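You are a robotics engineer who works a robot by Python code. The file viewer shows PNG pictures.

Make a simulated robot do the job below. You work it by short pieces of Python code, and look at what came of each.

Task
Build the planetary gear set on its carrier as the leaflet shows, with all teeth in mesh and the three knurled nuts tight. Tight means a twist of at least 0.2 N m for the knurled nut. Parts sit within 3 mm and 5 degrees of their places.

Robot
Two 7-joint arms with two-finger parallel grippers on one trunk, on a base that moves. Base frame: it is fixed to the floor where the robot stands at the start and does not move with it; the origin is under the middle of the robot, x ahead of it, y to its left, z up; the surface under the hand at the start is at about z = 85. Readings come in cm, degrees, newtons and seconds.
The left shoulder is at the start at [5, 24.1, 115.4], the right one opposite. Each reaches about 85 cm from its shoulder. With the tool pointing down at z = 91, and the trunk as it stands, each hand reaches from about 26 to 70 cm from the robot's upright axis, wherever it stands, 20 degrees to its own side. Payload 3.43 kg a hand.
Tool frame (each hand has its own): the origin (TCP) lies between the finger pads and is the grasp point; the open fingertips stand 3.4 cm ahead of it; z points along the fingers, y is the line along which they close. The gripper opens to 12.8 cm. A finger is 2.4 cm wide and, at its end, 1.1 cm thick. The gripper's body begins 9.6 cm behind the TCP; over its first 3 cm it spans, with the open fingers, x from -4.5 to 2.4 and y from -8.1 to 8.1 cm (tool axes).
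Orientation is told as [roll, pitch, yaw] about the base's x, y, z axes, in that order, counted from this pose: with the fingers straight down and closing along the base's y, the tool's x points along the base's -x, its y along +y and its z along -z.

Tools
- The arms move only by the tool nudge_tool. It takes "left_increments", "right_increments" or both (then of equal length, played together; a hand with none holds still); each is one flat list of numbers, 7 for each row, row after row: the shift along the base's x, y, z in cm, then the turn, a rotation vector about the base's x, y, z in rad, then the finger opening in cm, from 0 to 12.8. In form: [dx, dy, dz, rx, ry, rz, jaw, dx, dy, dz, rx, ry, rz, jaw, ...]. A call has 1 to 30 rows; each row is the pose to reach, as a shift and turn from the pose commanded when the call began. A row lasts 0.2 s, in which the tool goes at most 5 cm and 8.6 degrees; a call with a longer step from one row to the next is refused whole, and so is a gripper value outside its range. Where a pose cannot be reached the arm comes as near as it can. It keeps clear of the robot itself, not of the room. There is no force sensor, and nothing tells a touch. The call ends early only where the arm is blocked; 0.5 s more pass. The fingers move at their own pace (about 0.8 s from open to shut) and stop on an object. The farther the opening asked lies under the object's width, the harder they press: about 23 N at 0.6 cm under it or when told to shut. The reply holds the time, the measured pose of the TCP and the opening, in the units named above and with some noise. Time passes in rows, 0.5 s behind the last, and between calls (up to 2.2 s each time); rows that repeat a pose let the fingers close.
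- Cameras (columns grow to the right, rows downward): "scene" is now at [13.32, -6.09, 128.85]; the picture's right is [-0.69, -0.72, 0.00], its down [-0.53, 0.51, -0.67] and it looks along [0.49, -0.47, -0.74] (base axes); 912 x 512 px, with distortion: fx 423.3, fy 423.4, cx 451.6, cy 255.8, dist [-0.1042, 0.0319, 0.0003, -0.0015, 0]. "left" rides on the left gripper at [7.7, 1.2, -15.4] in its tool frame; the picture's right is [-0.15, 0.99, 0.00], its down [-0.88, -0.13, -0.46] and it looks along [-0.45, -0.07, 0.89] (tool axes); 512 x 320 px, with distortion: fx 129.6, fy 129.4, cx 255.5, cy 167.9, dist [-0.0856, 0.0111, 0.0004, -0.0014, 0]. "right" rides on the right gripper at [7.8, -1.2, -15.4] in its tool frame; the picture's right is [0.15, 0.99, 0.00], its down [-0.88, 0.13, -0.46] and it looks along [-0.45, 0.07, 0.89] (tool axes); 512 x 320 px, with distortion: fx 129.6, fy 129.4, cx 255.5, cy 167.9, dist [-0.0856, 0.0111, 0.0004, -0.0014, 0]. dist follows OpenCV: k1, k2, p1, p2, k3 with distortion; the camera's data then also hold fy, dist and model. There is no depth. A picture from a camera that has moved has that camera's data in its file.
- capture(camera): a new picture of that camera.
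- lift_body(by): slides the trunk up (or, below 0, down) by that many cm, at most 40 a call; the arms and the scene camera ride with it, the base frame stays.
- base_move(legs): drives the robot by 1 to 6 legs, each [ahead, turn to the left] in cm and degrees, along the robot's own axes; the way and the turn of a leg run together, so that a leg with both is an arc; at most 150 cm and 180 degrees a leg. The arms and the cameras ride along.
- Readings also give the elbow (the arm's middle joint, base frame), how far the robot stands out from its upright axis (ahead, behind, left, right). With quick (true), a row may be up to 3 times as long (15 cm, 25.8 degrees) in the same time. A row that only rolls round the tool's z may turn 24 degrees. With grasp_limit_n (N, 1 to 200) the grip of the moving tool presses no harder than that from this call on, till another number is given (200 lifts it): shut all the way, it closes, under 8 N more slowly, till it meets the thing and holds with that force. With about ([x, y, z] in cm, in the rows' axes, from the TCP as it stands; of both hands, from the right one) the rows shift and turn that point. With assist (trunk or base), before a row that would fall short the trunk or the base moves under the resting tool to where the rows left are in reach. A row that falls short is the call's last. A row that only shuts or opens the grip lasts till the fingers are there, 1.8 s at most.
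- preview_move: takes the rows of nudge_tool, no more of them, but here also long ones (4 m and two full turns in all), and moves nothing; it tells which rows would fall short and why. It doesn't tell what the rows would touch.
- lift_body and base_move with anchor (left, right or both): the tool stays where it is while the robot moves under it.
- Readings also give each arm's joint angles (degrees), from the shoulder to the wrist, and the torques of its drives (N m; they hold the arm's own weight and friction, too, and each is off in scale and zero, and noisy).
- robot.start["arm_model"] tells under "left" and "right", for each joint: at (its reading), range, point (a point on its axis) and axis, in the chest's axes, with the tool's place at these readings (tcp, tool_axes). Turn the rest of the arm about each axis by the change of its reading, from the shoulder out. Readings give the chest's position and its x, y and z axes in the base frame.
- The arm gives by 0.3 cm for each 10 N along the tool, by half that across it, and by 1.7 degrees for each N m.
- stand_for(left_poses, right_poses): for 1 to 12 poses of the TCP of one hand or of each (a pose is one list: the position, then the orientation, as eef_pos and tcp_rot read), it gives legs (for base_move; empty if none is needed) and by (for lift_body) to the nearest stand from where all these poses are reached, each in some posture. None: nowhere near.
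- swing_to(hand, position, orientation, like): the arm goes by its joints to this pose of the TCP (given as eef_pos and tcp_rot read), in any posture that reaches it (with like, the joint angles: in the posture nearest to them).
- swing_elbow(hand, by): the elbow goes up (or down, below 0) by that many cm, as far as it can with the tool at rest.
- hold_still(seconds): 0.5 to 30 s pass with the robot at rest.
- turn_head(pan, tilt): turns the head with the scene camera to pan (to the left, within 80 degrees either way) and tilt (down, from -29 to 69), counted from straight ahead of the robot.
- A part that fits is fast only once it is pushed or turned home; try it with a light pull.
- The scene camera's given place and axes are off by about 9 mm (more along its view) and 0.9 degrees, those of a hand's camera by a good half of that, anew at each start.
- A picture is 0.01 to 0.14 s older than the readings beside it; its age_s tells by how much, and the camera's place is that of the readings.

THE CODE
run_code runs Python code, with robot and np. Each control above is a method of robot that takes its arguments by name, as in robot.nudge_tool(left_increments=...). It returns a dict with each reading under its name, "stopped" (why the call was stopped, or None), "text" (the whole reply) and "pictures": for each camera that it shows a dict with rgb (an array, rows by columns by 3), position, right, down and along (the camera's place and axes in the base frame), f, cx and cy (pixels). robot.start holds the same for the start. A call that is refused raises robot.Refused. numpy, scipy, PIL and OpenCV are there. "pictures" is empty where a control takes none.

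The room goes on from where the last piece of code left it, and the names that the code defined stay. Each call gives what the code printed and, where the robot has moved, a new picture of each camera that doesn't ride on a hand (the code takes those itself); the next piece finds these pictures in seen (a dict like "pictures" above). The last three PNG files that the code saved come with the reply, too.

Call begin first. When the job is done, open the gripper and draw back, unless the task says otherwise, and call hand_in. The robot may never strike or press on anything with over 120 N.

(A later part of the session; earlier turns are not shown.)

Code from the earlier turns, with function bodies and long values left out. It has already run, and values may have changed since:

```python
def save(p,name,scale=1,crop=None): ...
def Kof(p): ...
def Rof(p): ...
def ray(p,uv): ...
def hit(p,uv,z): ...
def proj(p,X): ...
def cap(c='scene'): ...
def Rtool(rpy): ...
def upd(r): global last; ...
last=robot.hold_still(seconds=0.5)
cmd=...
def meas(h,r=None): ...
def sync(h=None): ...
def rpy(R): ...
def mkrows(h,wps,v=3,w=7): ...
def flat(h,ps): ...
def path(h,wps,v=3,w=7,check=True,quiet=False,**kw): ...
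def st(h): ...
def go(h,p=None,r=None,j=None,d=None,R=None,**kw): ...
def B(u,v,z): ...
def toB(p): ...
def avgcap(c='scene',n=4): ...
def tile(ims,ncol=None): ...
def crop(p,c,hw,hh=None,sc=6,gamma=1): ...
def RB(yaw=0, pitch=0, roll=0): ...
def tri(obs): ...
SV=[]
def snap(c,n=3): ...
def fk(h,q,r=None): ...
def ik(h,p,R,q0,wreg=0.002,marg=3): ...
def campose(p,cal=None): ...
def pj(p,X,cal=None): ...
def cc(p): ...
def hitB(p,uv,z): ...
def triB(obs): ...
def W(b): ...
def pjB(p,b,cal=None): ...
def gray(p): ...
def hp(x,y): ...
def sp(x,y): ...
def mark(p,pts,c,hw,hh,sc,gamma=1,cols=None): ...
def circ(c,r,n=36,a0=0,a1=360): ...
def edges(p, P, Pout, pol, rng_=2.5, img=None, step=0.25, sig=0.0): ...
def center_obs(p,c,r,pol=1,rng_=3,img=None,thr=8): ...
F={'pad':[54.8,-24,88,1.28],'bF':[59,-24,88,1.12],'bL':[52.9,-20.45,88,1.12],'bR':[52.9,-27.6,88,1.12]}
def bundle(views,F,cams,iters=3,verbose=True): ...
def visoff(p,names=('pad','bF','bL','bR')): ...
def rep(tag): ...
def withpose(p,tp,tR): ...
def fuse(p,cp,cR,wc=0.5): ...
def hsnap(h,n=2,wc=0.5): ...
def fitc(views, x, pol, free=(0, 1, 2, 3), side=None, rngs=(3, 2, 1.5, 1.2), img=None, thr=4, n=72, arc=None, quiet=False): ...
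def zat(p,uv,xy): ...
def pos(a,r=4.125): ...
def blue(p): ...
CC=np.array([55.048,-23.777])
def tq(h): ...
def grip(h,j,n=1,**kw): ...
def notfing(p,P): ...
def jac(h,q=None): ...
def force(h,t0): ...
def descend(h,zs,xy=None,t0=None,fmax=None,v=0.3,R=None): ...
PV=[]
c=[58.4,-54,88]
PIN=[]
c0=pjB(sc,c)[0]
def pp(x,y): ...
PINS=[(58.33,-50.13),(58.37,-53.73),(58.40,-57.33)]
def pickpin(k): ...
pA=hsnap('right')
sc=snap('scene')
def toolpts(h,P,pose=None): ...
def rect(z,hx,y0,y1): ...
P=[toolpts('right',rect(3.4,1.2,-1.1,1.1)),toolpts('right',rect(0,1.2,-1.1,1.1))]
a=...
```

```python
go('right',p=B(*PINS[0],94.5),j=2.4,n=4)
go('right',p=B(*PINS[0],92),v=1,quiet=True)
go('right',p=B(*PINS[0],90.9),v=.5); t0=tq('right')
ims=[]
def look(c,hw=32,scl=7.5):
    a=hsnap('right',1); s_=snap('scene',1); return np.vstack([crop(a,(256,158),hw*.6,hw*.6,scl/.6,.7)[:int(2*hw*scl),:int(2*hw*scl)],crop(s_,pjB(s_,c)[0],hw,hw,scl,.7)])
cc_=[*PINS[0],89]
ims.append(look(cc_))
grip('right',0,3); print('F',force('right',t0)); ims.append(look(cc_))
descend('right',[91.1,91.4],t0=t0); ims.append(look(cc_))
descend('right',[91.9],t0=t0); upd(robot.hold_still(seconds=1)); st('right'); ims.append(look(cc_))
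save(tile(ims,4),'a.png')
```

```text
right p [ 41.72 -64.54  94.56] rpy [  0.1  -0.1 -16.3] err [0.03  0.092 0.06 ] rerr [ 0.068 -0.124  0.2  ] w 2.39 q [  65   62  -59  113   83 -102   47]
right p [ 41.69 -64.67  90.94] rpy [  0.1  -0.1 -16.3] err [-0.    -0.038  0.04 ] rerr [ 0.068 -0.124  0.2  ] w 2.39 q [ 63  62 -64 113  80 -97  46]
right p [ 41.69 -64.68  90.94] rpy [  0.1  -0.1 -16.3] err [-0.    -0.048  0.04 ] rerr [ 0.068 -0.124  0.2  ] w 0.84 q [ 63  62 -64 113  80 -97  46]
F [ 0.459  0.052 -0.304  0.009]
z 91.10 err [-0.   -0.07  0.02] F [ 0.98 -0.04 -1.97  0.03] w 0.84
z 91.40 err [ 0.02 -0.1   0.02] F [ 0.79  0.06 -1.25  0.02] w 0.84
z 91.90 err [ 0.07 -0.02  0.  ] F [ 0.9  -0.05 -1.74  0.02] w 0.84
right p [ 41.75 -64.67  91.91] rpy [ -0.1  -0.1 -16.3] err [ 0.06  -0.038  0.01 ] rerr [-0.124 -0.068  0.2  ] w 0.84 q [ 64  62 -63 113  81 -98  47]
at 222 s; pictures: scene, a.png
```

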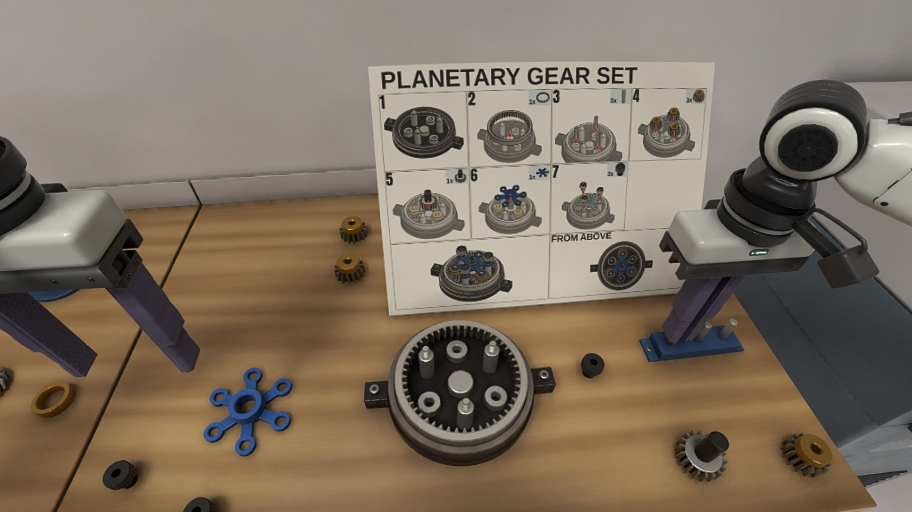

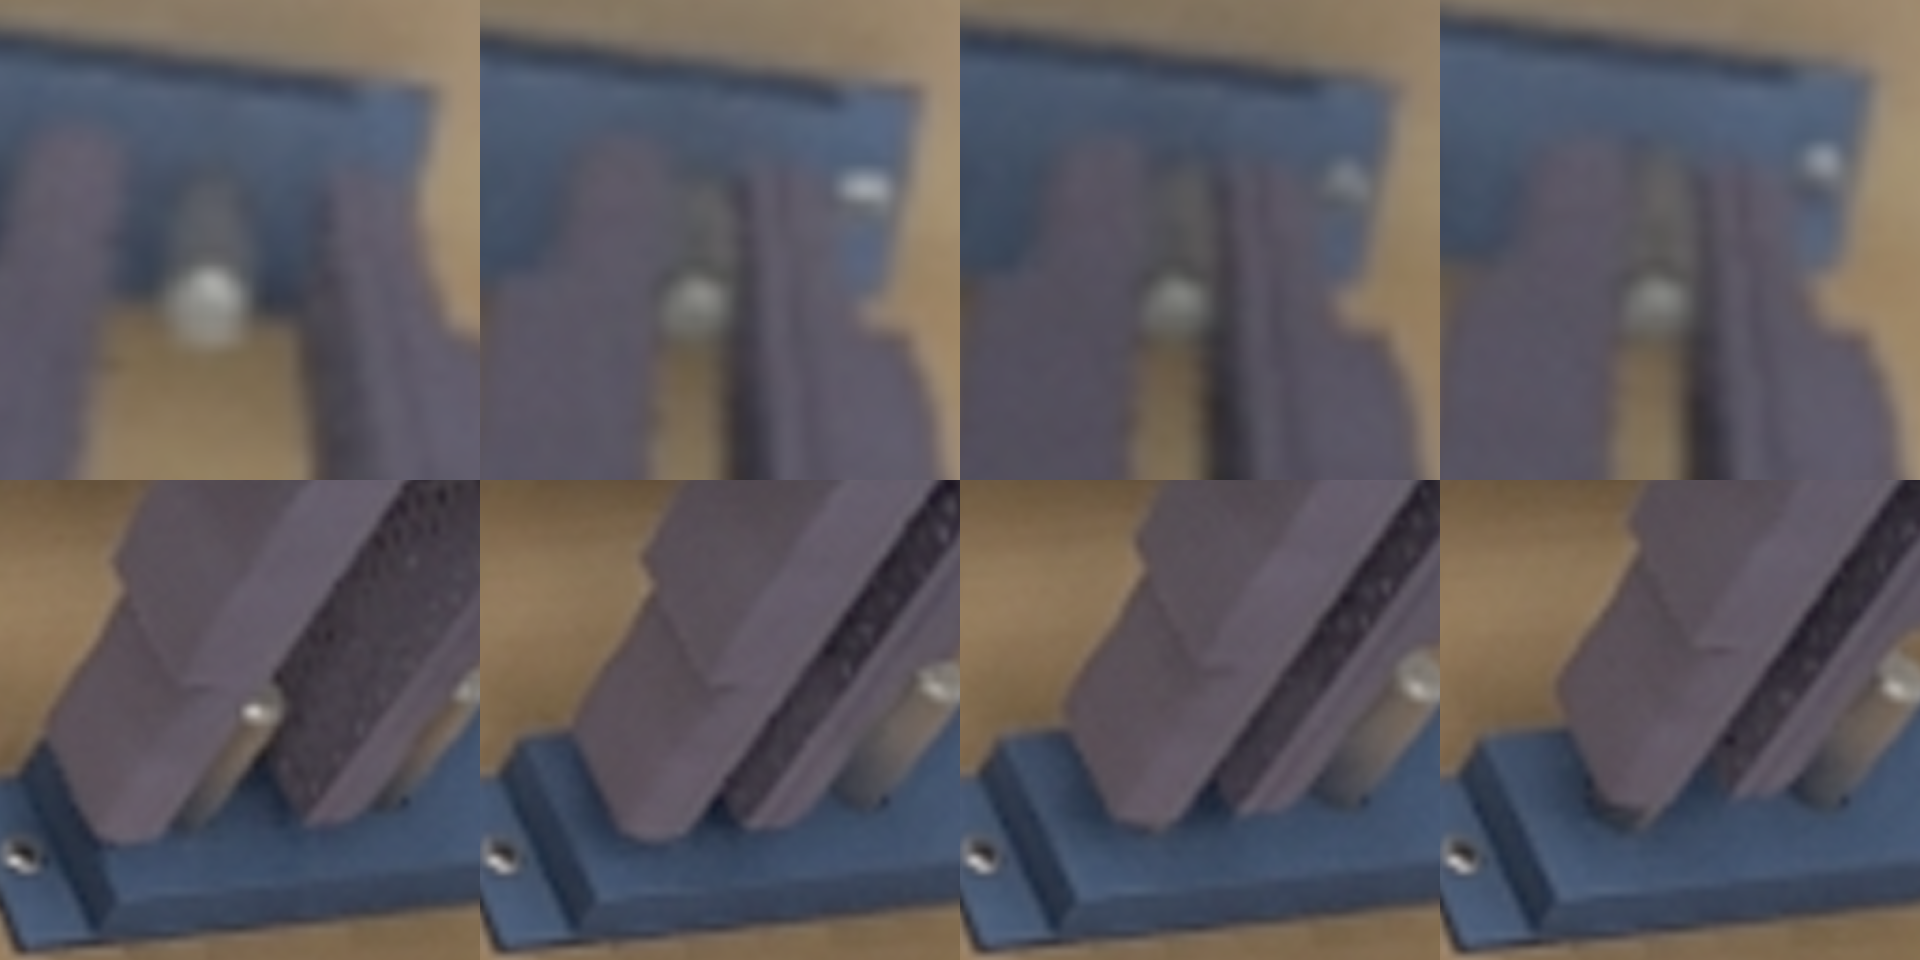

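```python
ims=[]
for zz in [[92.2,92.5],[92.8,93.1],[93.4,93.7],[94.0,94.5]]:
    descend('right',zz,t0=t0); ims.append(look(cc_))
save(tile(ims,4),'a.png')
```

```text
z 92.20 err [ 0.01 -0.08  0.04] F [ 0.82 -0.04 -0.9   0.02] w 0.84
z 92.50 err [ 0.04 -0.1   0.  ] F [ 0.86 -0.07 -1.78  0.  ] w 0.84
z 92.80 err [0.01 0.04 0.04] F [ 0.38  0.2  -0.76  0.02] w 0.84
z 93.10 err [-0.03  0.02 -0.07] F [ 0.57  0.18 -1.04  0.02] w 0.84
z 93.40 err [-0.12 -0.1  -0.17] F [ 0.63 -0.01 -0.98  0.02] w 0.84
z 93.70 err [ 0.04 -0.05 -0.04] F [ 0.77 -0.11 -1.1   0.02] w 0.84
z 94.00 err [-0.08 -0.    0.07] F [ 0.66 -0.12 -1.06  0.03] w 0.84
z 94.50 err [0.03 0.   0.  ] F [ 0.91 -0.13 -1.52  0.04] w 0.84
at 227 s; pictures: scene, a.png
```

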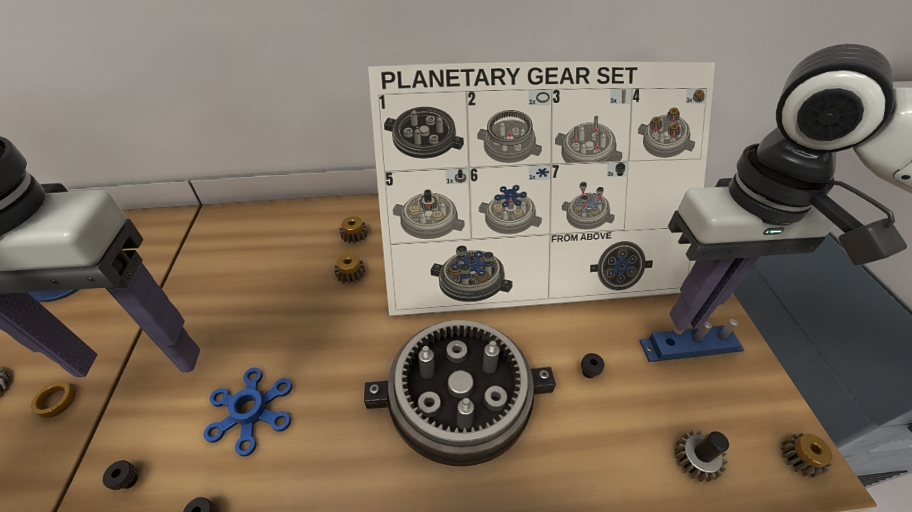

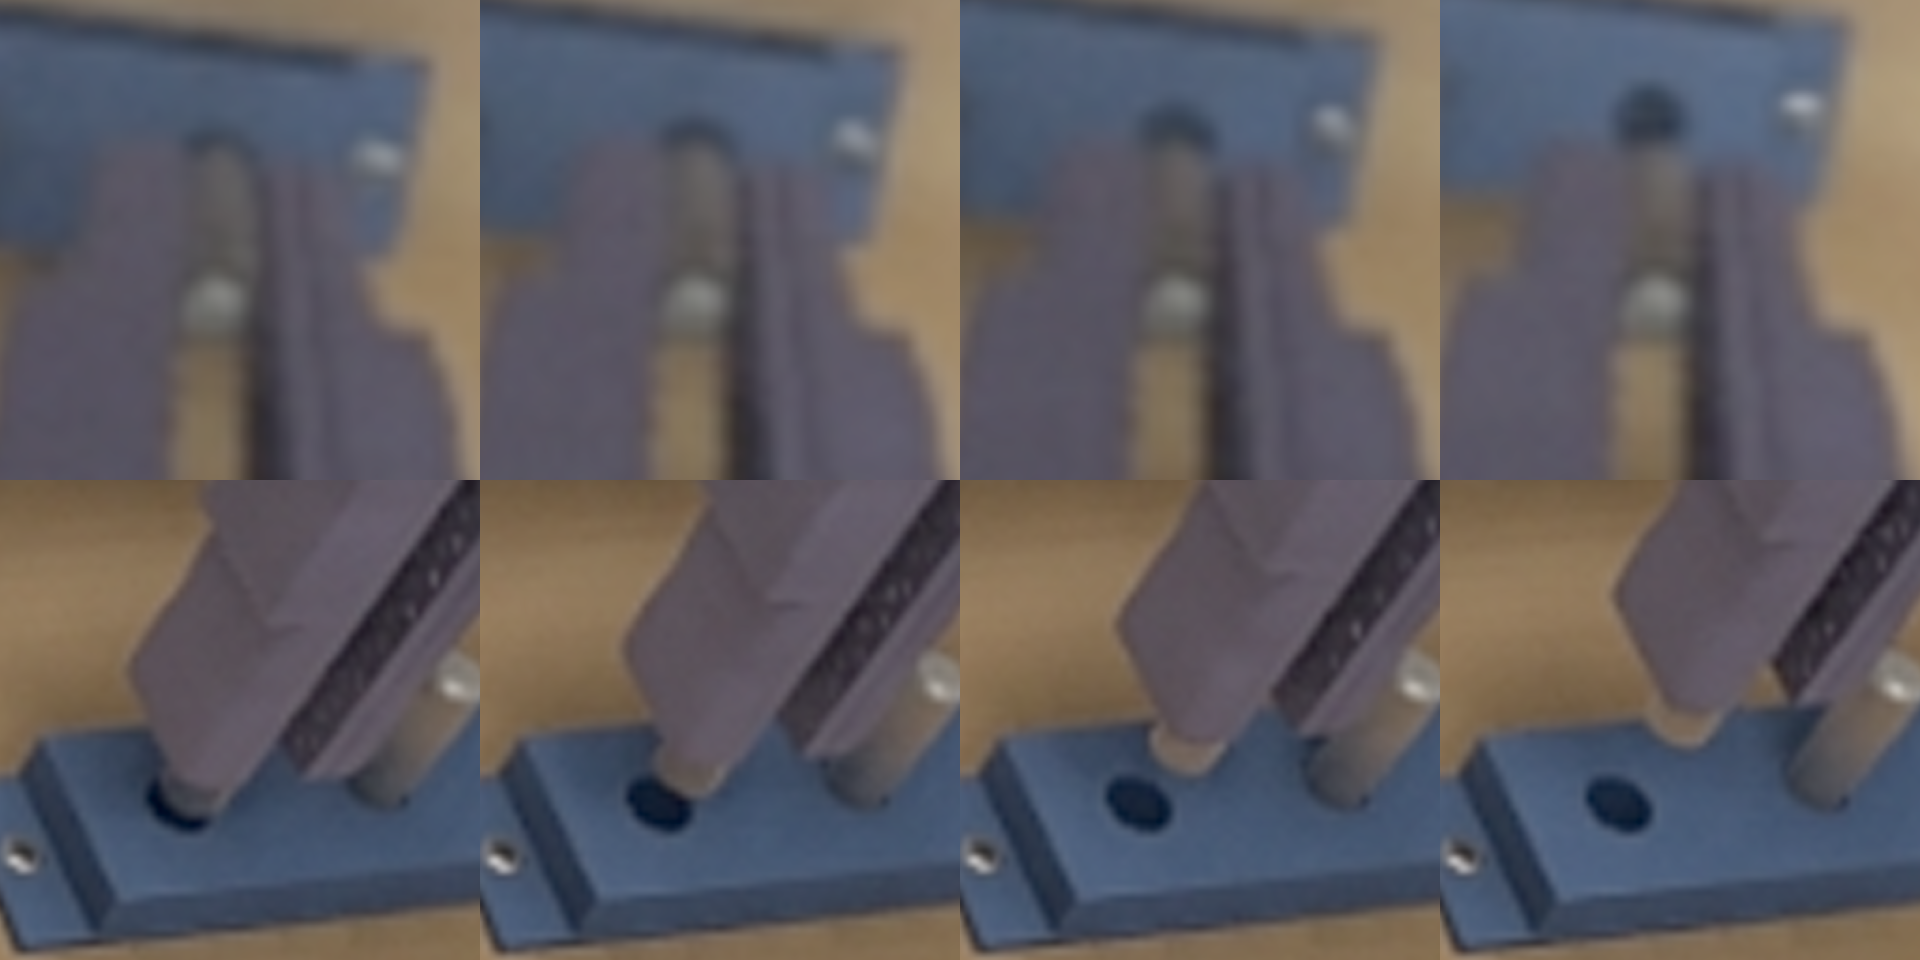

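```python
BOS={'F':np.array(F['bF'][:2]),'L':np.array(F['bL'][:2]),'R':np.array(F['bR'][:2])}
go('right',p=B(*PINS[0],98),v=.6)
go('right',p=B(*BOS['F'],98),v=1.2)
go('right',p=B(*BOS['F'],94.2),v=.6)
TV=[]
for y in [0,70]:
    go('right',R=RB(y),w=6); a=hsnap('right'); s_=snap('scene',3); s_['pose']=(a['fp'],a['fR']); TV.append((a,s_))
def pinmodel(pose,x=0,y=0,zt=5.55,r=.48):
    return [toolpts('right',circ([x,y,z],r,16),pose) for z in (zt,zt-4.3)]
save(tile([mark(q,pinmodel(s_['pose'])+[circ([*BOS['F'],87.55],.5,16)],pjB(q,[*BOS['F'],89])[0],hw,hw,480/hw,.7,[(255,0,0),(255,0,0),(0,255,0)]) for a,s_ in TV for q,hw in ((a,24),(s_,36))],2),'a.png')
```

```text
right p [ 41.59 -64.65  97.91] rpy [ -0.1  -0.1 -16.2] err [-0.1   -0.018 -0.09 ] rerr [-0.124 -0.068  0.3  ] w 0.84 q [  71   61  -59  113   87 -106   48]
right p [ 49.96 -39.55  98.03] rpy [ -0.1  -0.1 -16.2] err [-0.04   0.019  0.03 ] rerr [-0.124 -0.068  0.3  ] w 0.84 q [  86   19  -78  100   88 -101   79]
right p [ 49.89 -39.74  94.24] rpy [  0.   -0.1 -16.2] err [-0.11  -0.171  0.04 ] rerr [-0.028 -0.096  0.3  ] w 0.84 q [ 84  20 -83 100  85 -96  79]
right p [ 49.87 -39.74  94.24] rpy [  0.   -0.1 -16.2] err [-0.13  -0.171  0.04 ] rerr [-0.028 -0.096  0.3  ] w 0.84 q [ 84  20 -83 100  85 -96  79]
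right p [ 49.88 -39.73  94.25] rpy [ 0.2  0.  53.7] err [-0.12  -0.161  0.05 ] rerr [0.119 0.161 0.2  ] w 0.84 q [ 86  20 -84 100  87 -95   9]
at 238 s; pictures: scene, a.png
```

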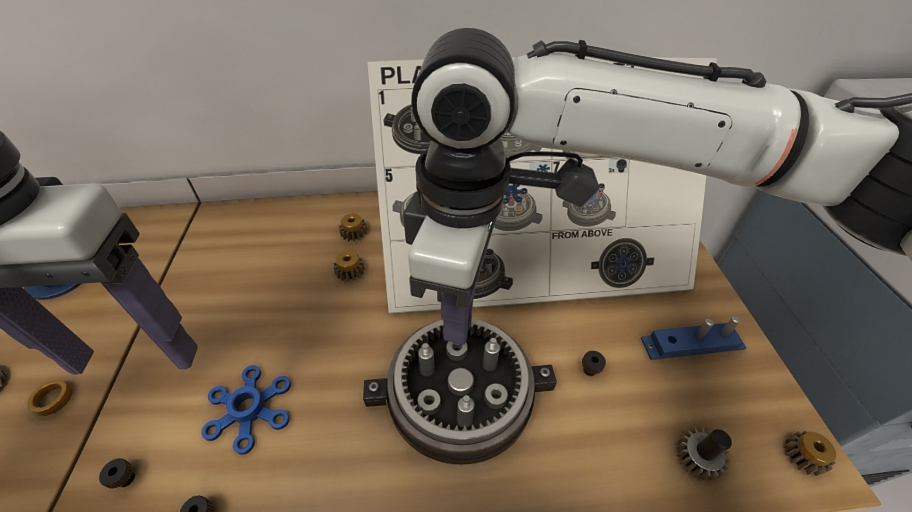

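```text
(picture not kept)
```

```python
go('right',R=RB(0),w=6,quiet=True)
t0,o=descend('right',[93.8,93.5,93.3,93.1,92.95,92.8,92.6,92.4,92.2,92.0,91.8,91.6,91.4],fmax=4)
a=hsnap('right'); s_=snap('scene',3)
save(tile([crop(q,pjB(q,[*BOS['F'],89])[0],hw,hw,400/hw,.7) for q,hw in ((a,24),(s_,36))],2),'a.png')
```

```text
z 93.80 err [-0.04 -0.03  0.03] F [0. 0. 0. 0.] w 0.87
z 93.50 err [0.03 0.03 0.  ] F [-0.23  0.01  0.78  0.02] w 0.87
z 93.30 err [0.06 0.02 0.02] F [-0.09  0.11  0.2   0.02] w 0.87
z 93.10 err [-0.08 -0.04 -0.02] F [-0.01  0.07  0.24  0.01] w 0.87
z 92.95 err [-0.09 -0.04  0.09] F [-0.01  0.05  0.15  0.04] w 0.87
z 92.80 err [-0.04 -0.1   0.09] F [ 2.09 -0.77  2.87  0.05] w 0.87
z 92.60 err [-0.1   0.01  0.05] F [ 0.93 -0.23  0.47  0.  ] w 0.87
z 92.40 err [ 0.04 -0.03 -0.05] F [ 0.47 -0.02  0.03  0.04] w 0.87
z 92.20 err [-0.03  0.05  0.08] F [0.05 0.1  0.38 0.01] w 0.87
z 92.00 err [-0.08 -0.05 -0.01] F [0.01 0.05 0.1  0.  ] w 0.87
z 91.80 err [-0.03 -0.03  0.03] F [ 0.26  0.13  2.6  -0.02] w 0.87
z 91.60 err [-0.03 -0.03  0.23] F [-0.61 -0.72  9.15 -0.01] w 0.87
at 247 s; pictures: scene, a.png
```

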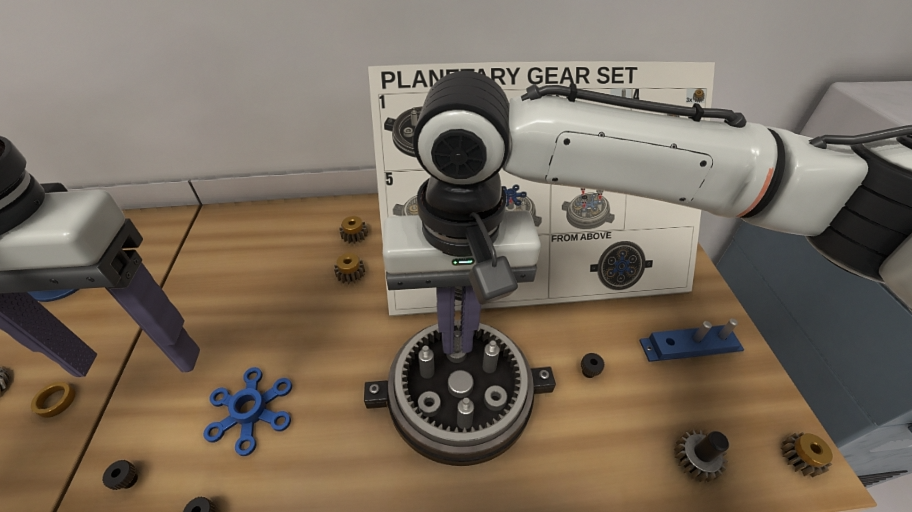

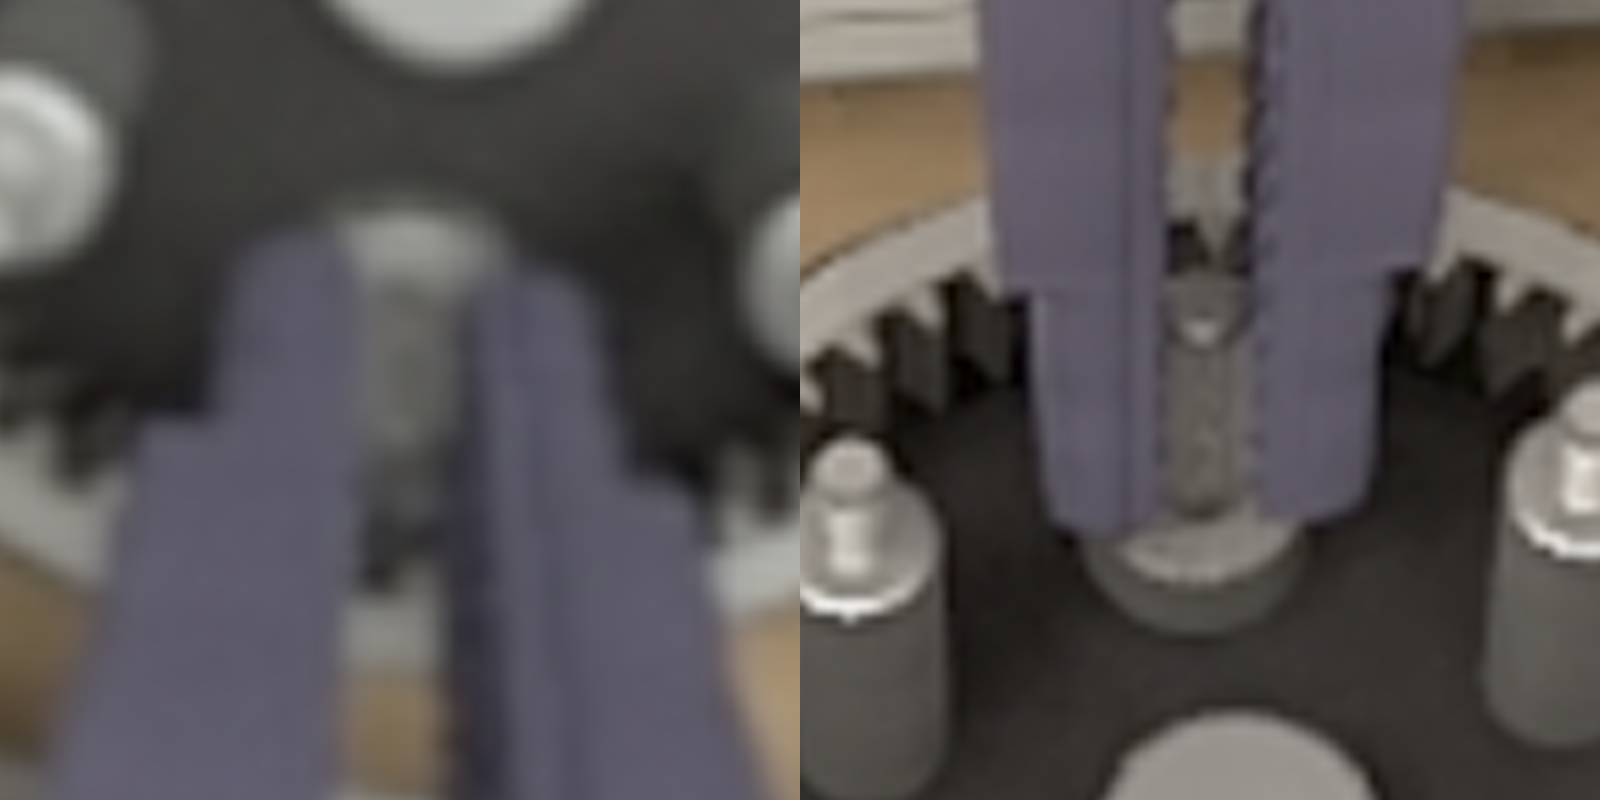

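```python
descend('right',[91.85,92.05,91.85,91.6,91.45,91.8],t0=t0)
grip('right',2.4,2)
go('right',p=B(*BOS['F'],96),v=1)
a=hsnap('right'); go('right',p=B(58,-40,98),v=2,quiet=True); s_=snap('scene',3)
x=fitc([a,s_],[*BOS['F'],90.55,.42],1,n=24,rngs=(2,1.5,1.2))
save(tile([mark(q,[circ([*BOS['F'],90.55],.45,16)],pjB(q,[*BOS['F'],89])[0],hw,hw,400/hw,.7) for q,hw in ((a,24),(s_,36))],2),'a.png')
```

```text
z 91.85 err [-0.02 -0.03 -0.02] F [0.91 0.29 1.26 0.03] w 0.87
z 92.05 err [ 0.08 -0.01  0.  ] F [ 1.3   0.53 -2.44  0.02] w 0.87
z 91.85 err [-0.04 -0.04  0.01] F [-0.08  0.03  0.97 -0.01] w 0.87
z 91.60 err [-0.04 -0.04  0.25] F [-0.97 -0.79  8.63 -0.01] w 0.87
z 91.45 err [-0.04 -0.04  0.4 ] F [-1.51 -1.01 11.44 -0.03] w 0.87
z 91.80 err [-0.04 -0.03  0.05] F [ 0.06  0.18  1.2  -0.01] w 0.87
right p [ 50.04 -39.7   91.81] rpy [  0.    0.  -16.4] err [ 0.04  -0.131  0.01 ] rerr [-0.   0.   0.1] w 2.38 q [ 81  20 -84 100  82 -94  79]
right p [ 50.03 -39.55  95.97] rpy [  0.1  -0.1 -16.4] err [ 0.03   0.019 -0.03 ] rerr [ 0.068 -0.124  0.1  ] w 2.38 q [ 85  20 -80 100  86 -98  79]
circle [ 59.152 -23.704  90.744   0.459] n 48 mad 0.159
at 254 s; pictures: scene, a.png
```

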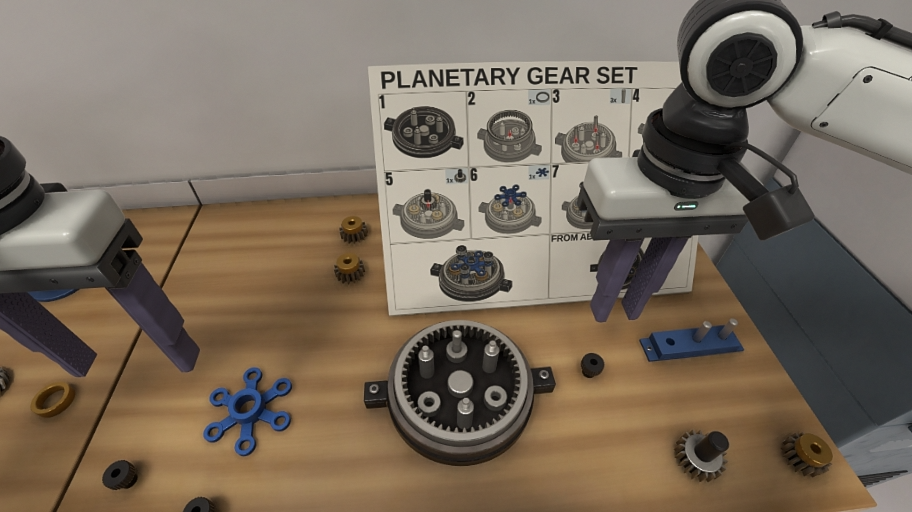

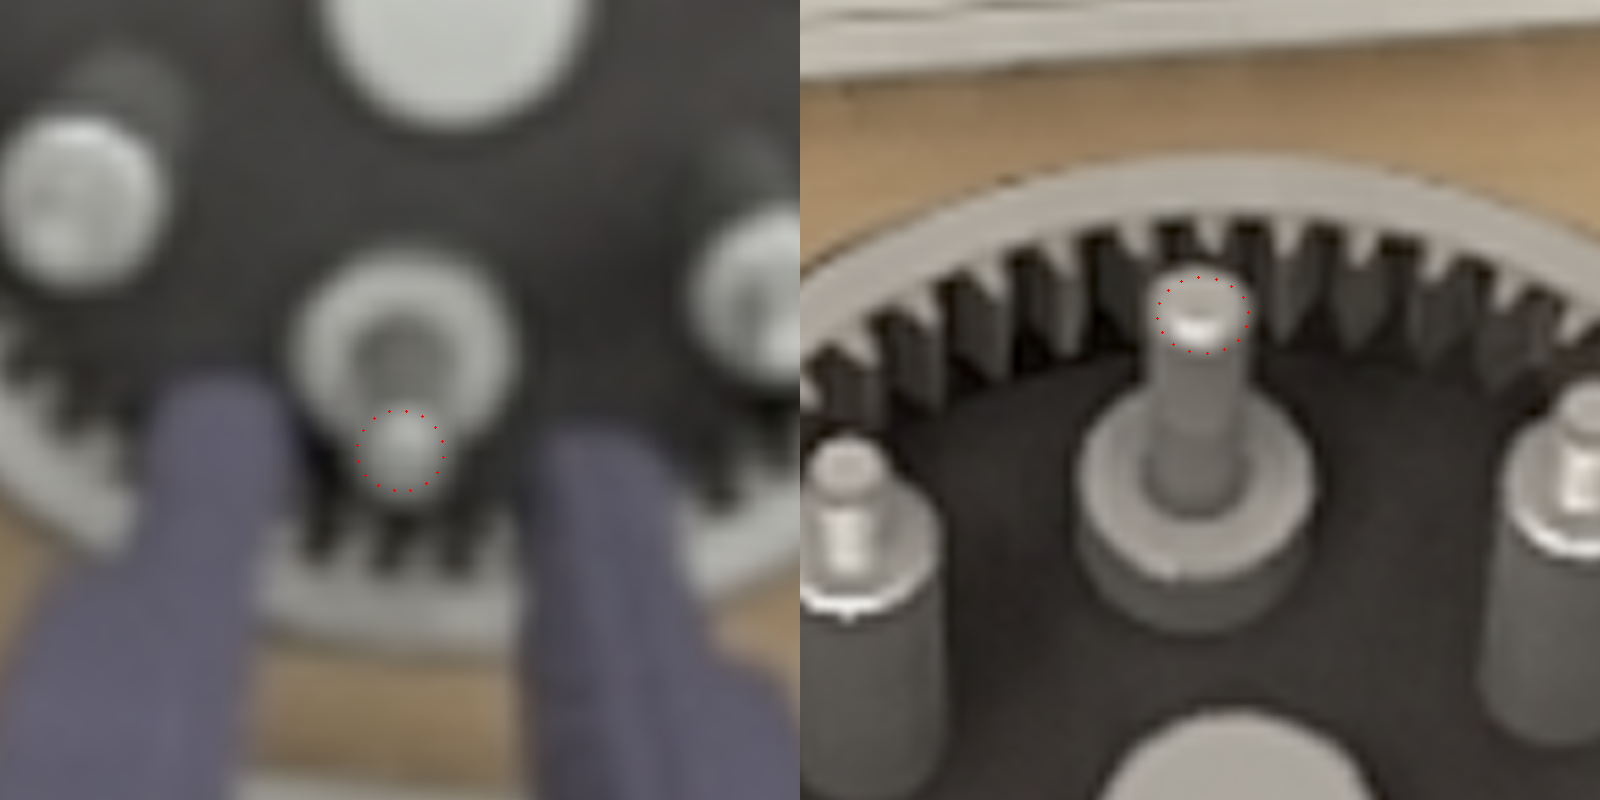

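```python
def held(h,lo,hi):
    w=last[h+'_gripper_width']
    if not lo<w<hi: raise RuntimeError('width %.2f'%w)
def fetchpin(k,b):
    go('right',p=B(*PINS[k],95.5),R=RB(0),j=2.4,n=3,quiet=True)
    go('right',p=B(*PINS[k],92),v=1,quiet=True)
    go('right',p=B(*PINS[k],90.9),v=.5,quiet=True); t0=tq('right')
    grip('right',0,3); print('F',force('right',t0)); held('right',.7,1)
    for z in [91.3,91.9,92.4,92.9,93.5]:
        go('right',p=B(*PINS[k],z),v=.3,quiet=True); held('right',.7,1)
    go('right',p=B(*PINS[k],98),v=.5); held('right',.7,1)
    go('right',p=B(*BOS[b],98),v=1.2,quiet=True); held('right',.7,1)
    go('right',p=B(*BOS[b],94),v=.6); held('right',.7,1)
    a=hsnap('right'); s_=snap('scene',3); pose=(a['fp'],a['fR'])
    save(tile([mark(q,pinmodel(pose)+[circ([*BOS[b],87.55],.5,16)],pjB(q,[*BOS[b],89])[0],hw,hw,400/hw,.7,[(255,0,0),(255,0,0),(0,255,0)]) for q,hw in ((a,24),(s_,36))],2),'a.png')
fetchpin(1,'L')
```

```text
right p [ 40.74 -68.12  90.75] rpy [  0.    0.  -16.5] err [ 0.034 -0.025 -0.15 ] rerr [0. 0. 0.] w 0.88 q [ 76  69 -80 111  84 -89  42]
F [ 0.71   0.011 -1.352 -0.002]
right p [ 40.59 -68.16  97.99] rpy [  0.1   0.  -16.5] err [-0.116 -0.065 -0.01 ] rerr [ 0.096 -0.028  0.   ] w 0.88 q [ 83  68 -74 111  91 -99  42]
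right p [ 45.06 -34.47  94.02] rpy [  0.1  -0.1 -16.5] err [ 0.034 -0.034  0.02 ] rerr [ 0.067 -0.124  0.   ] w 0.88 q [ 85  15 -85 108  86 -95  92]
at 273 s; pictures: scene, a.png
```

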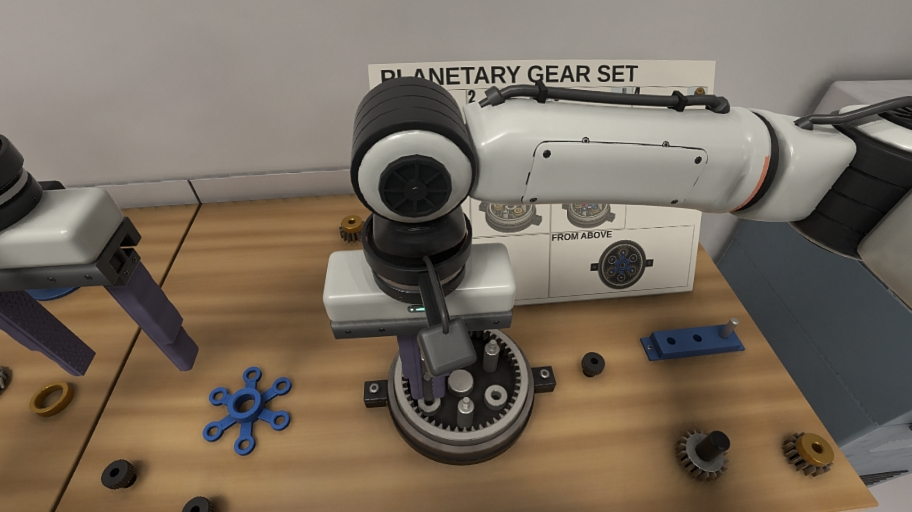

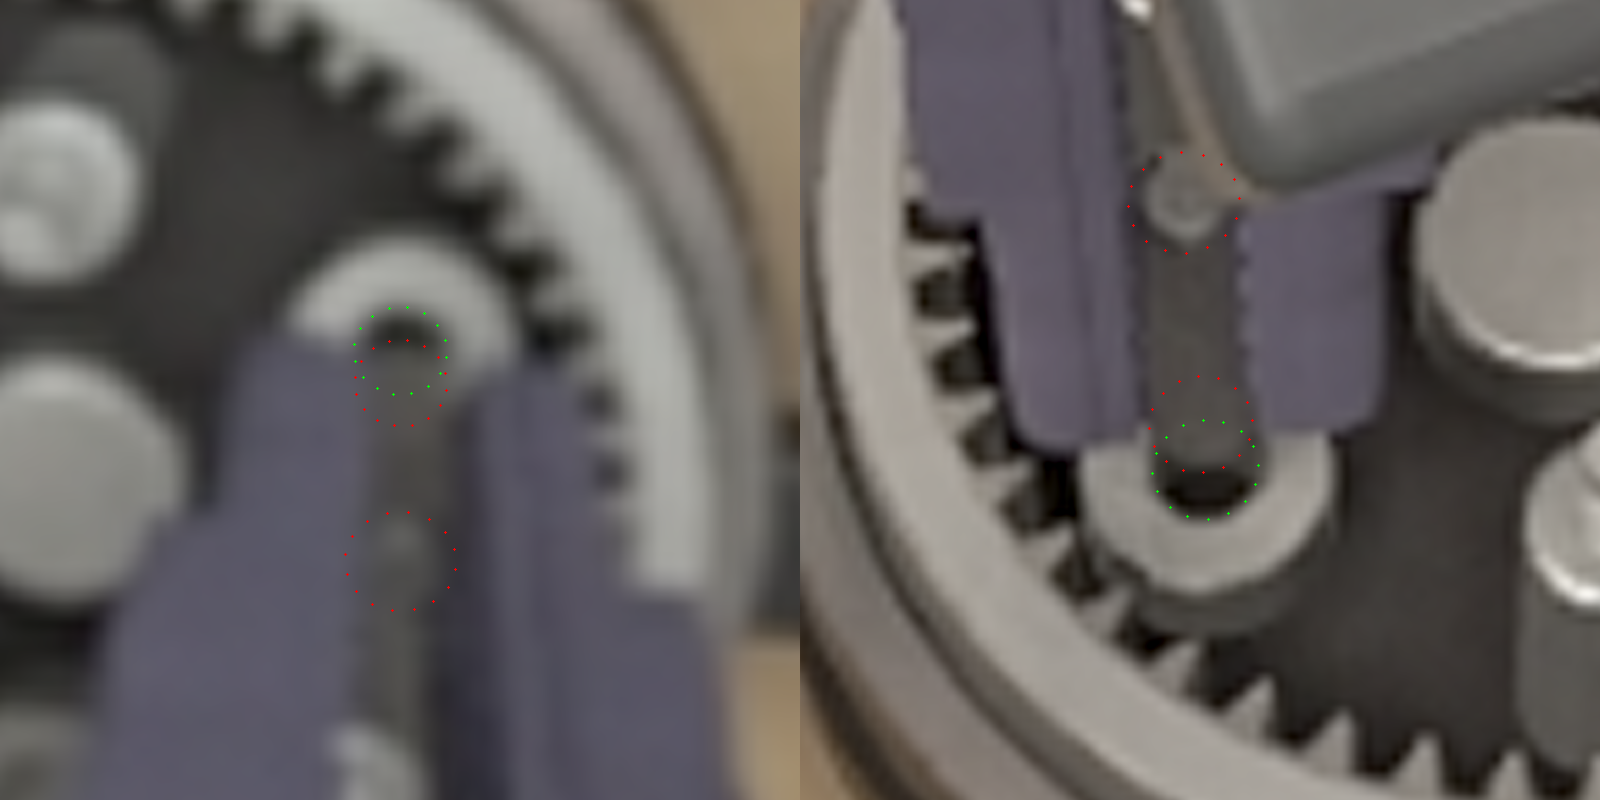

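```python
def setpin(b,y):
    go('right',p=B(*BOS[b],94),R=RB(y),w=6)
    t0,o=descend('right',[93.8,93.5,93.2,93.0,92.8,92.6,92.4,92.2,92.0,91.8,91.6,91.4],fmax=5)
    return t0,o
t0,o=setpin('L',-59.5)
```

```text
right p [ 45.12 -34.45  93.96] rpy [ -0.2   0.1 -76. ] err [ 0.094 -0.014 -0.04 ] rerr [0.049 0.218 0.   ] w 0.88 q [ 83  15 -82 108  85 -98 152]
z 93.80 err [ 0.08 -0.03  0.  ] F [0. 0. 0. 0.] w 0.88
z 93.50 err [ 0.07  0.04 -0.07] F [-0.14  0.1  -0.05  0.05] w 0.88
z 93.20 err [-0.14 -0.09  0.03] F [-0.01  0.09  0.89  0.01] w 0.88
z 93.00 err [ 0.04 -0.05 -0.15] F [-0.05  0.08  0.44  0.03] w 0.88
z 92.80 err [-0.01 -0.04 -0.04] F [0.85 0.39 0.84 0.03] w 0.88
z 92.60 err [ 0.08 -0.03 -0.04] F [0.34 0.27 0.38 0.03] w 0.88
z 92.40 err [0.14 0.02 0.03] F [0.17 0.23 0.27 0.03] w 0.88
z 92.20 err [0.02 0.03 0.02] F [0.04 0.14 0.31 0.03] w 0.88
z 92.00 err [-0.1   0.06  0.03] F [0.04 0.12 0.37 0.03] w 0.88
z 91.80 err [ 0.   -0.07 -0.01] F [-0.16  0.04  3.19  0.02] w 0.88
z 91.60 err [ 0.   -0.07  0.19] F [-0.79 -0.61 10.06  0.  ] w 0.88
at 281 s; pictures: scene
```

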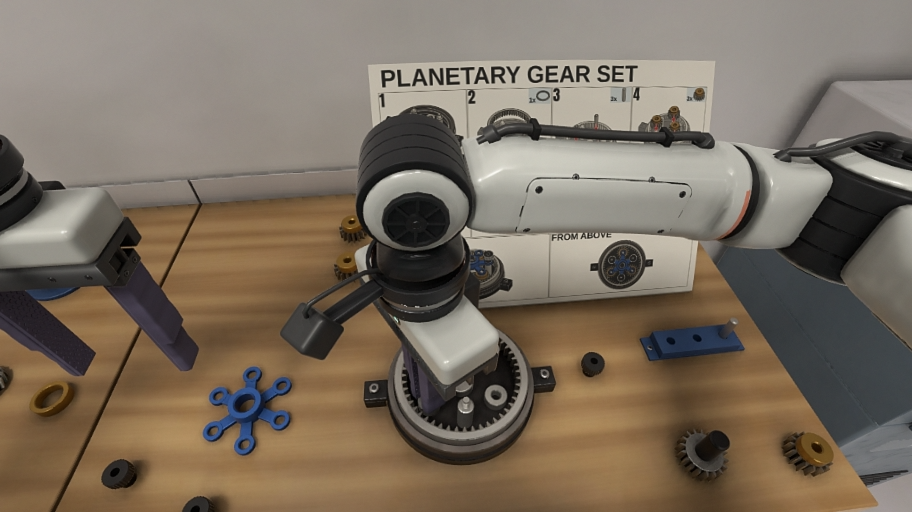

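```python
def relpin(b):
    go('right',p=B(*BOS[b],91.8),quiet=True); grip('right',1.7,2)
    go('right',p=B(*BOS[b],95),v=.7,quiet=True); go('right',p=B(*BOS[b],97),v=1,quiet=True)
relpin('L')
go('right',p=B(57,-45,97),R=RB(0),quiet=True)
fetchpin(2,'R')
```

```text
right p [ 45.07 -34.52  91.69] rpy [ -0.1   0.  -75.8] err [ 0.044 -0.084 -0.11 ] rerr [-0.024  0.097  0.2  ] w 1.68 q [ 80  15 -84 108  82 -96 151]
right p [ 39.79 -71.62  90.83] rpy [  0.2   0.2 -16.4] err [ 0.078 -0.064 -0.07 ] rerr [0.248 0.135 0.1  ] w 0.86 q [ 71  72 -75 108  84 -89  34]
F [ 0.315  0.013  1.196 -0.003]
right p [ 39.71 -71.52  98.01] rpy [  0.2   0.2 -16.3] err [-0.002  0.036  0.01 ] rerr [0.248 0.135 0.2  ] w 0.86 q [  78   72  -69  108   90 -100   35]
right p [ 42.96 -41.29  93.92] rpy [  0.1   0.2 -16.4] err [-0.103  0.006 -0.08 ] rerr [0.153 0.163 0.1  ] w 0.86 q [ 80  29 -82 117  84 -97  87]
at 304 s; pictures: scene, a.png
```

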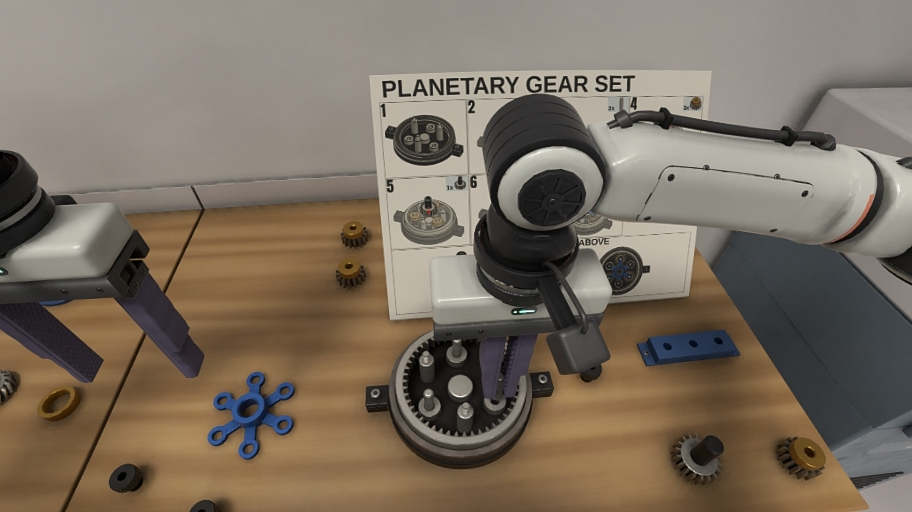

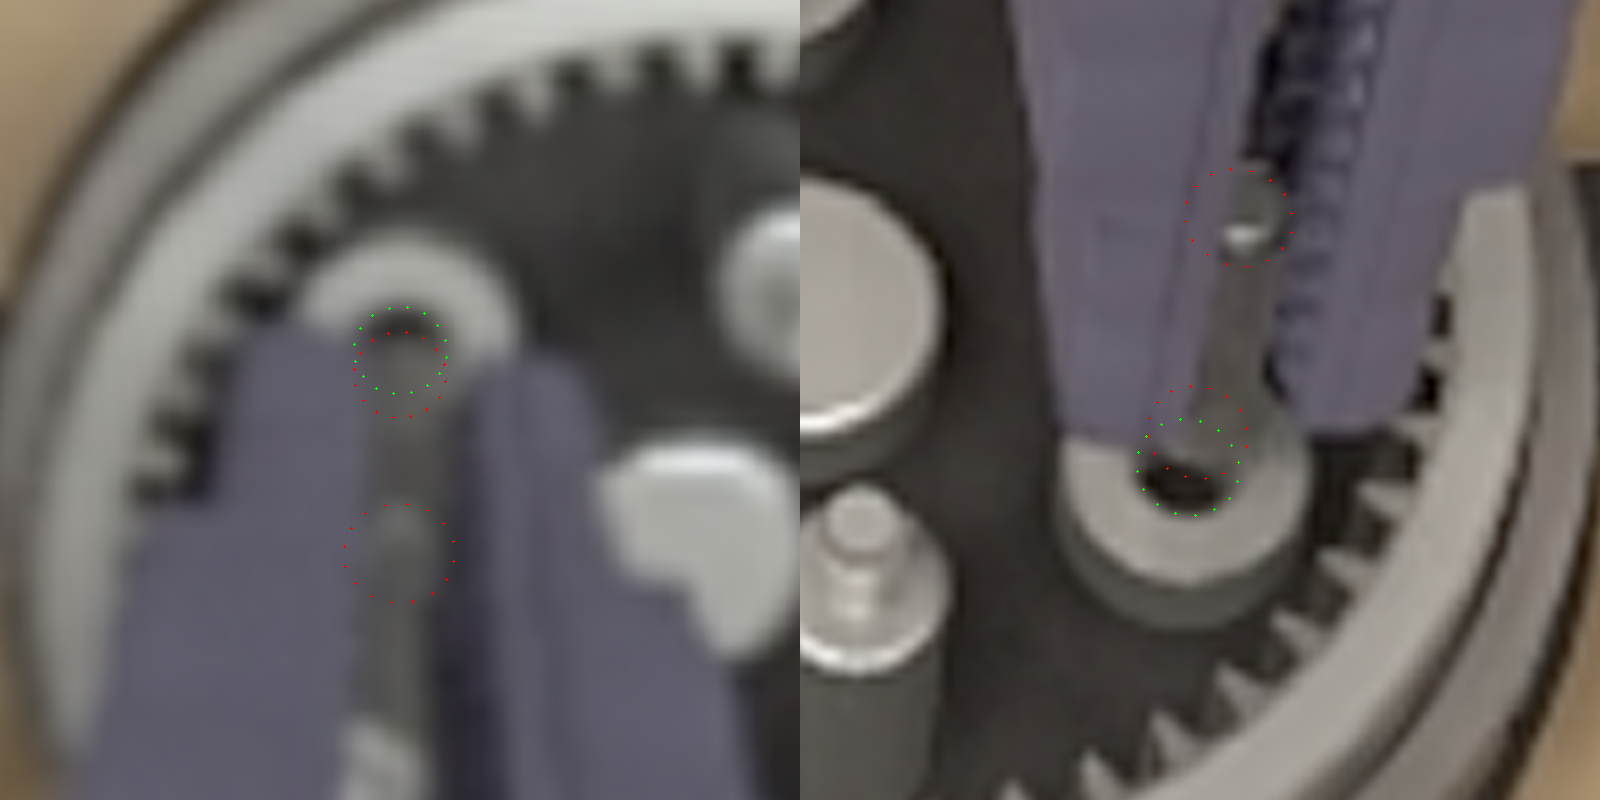

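```python
t0,o=setpin('R',60.5)
if o[-1][0]<91.7:
    relpin('R')
    go('right',p=B(*CC,97),R=RB(0),quiet=True); a=hsnap('right')
    go('right',p=B(50,-45,98),R=RB(0),quiet=True); s_=snap('scene',3)
    for b in 'FLR': fitc([a,s_],[*BOS[b],90.6,.42],1,n=24,rngs=(2,1.5,1.2))
    save(tile([mark(q,[circ([*BOS[b],90.55],.45,16) for b in 'FLR'],pjB(q,[*CC,89])[0],hw,hw,480/hw,.7) for q,hw in ((a,48),(s_,80))],2),'a.png')
```

```text
right p [ 42.98 -41.28  93.89] rpy [ 0.  -0.1 44. ] err [-0.083  0.016 -0.11 ] rerr [ 0.069 -0.072  0.   ] w 0.86 q [ 81  29 -84 117  84 -95  27]
z 93.80 err [0.   0.06 0.04] F [0. 0. 0. 0.] w 0.86
z 93.50 err [ 0.07 -0.06 -0.03] F [ 0.15  0.1  -0.95 -0.02] w 0.86
z 93.20 err [ 0.1   0.06 -0.02] F [ 0.03  0.11 -0.24 -0.02] w 0.86
z 93.00 err [-0.03 -0.05  0.13] F [ 0.32  0.08 -0.71 -0.02] w 0.86
z 92.80 err [-0.1  -0.13  0.02] F [ 0.4   0.11 -0.72 -0.03] w 0.86
z 92.60 err [-0.    0.03 -0.05] F [ 0.57  0.26 -0.89 -0.02] w 0.86
z 92.40 err [-0.03 -0.02  0.07] F [ 0.48  0.26 -0.77 -0.02] w 0.86
z 92.20 err [ 0.03 -0.07  0.17] F [ 0.23  0.22 -0.74 -0.02] w 0.86
z 92.00 err [-0.04 -0.01 -0.05] F [ 0.22  0.09 -0.86 -0.03] w 0.86
z 91.80 err [-0.03  0.01  0.03] F [-0.45 -0.29  3.64 -0.05] w 0.86
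z 91.60 err [-0.04  0.01  0.23] F [-1.09 -0.74  8.77 -0.08] w 0.86
right p [ 43.01 -41.4   91.68] rpy [ 0.  -0.2 43.9] err [-0.053 -0.104 -0.12 ] rerr [ 0.139 -0.144 -0.1  ] w 1.66 q [ 79  29 -86 117  81 -93  27]
circle [ 59.083 -23.671  90.908   0.464] n 48 mad 0.112
circle [ 52.946 -20.175  90.906   0.428] n 45 mad 0.117
circle [ 52.946 -27.263  91.055   0.422] n 46 mad 0.107
at 320 s; pictures: scene, a.png
```

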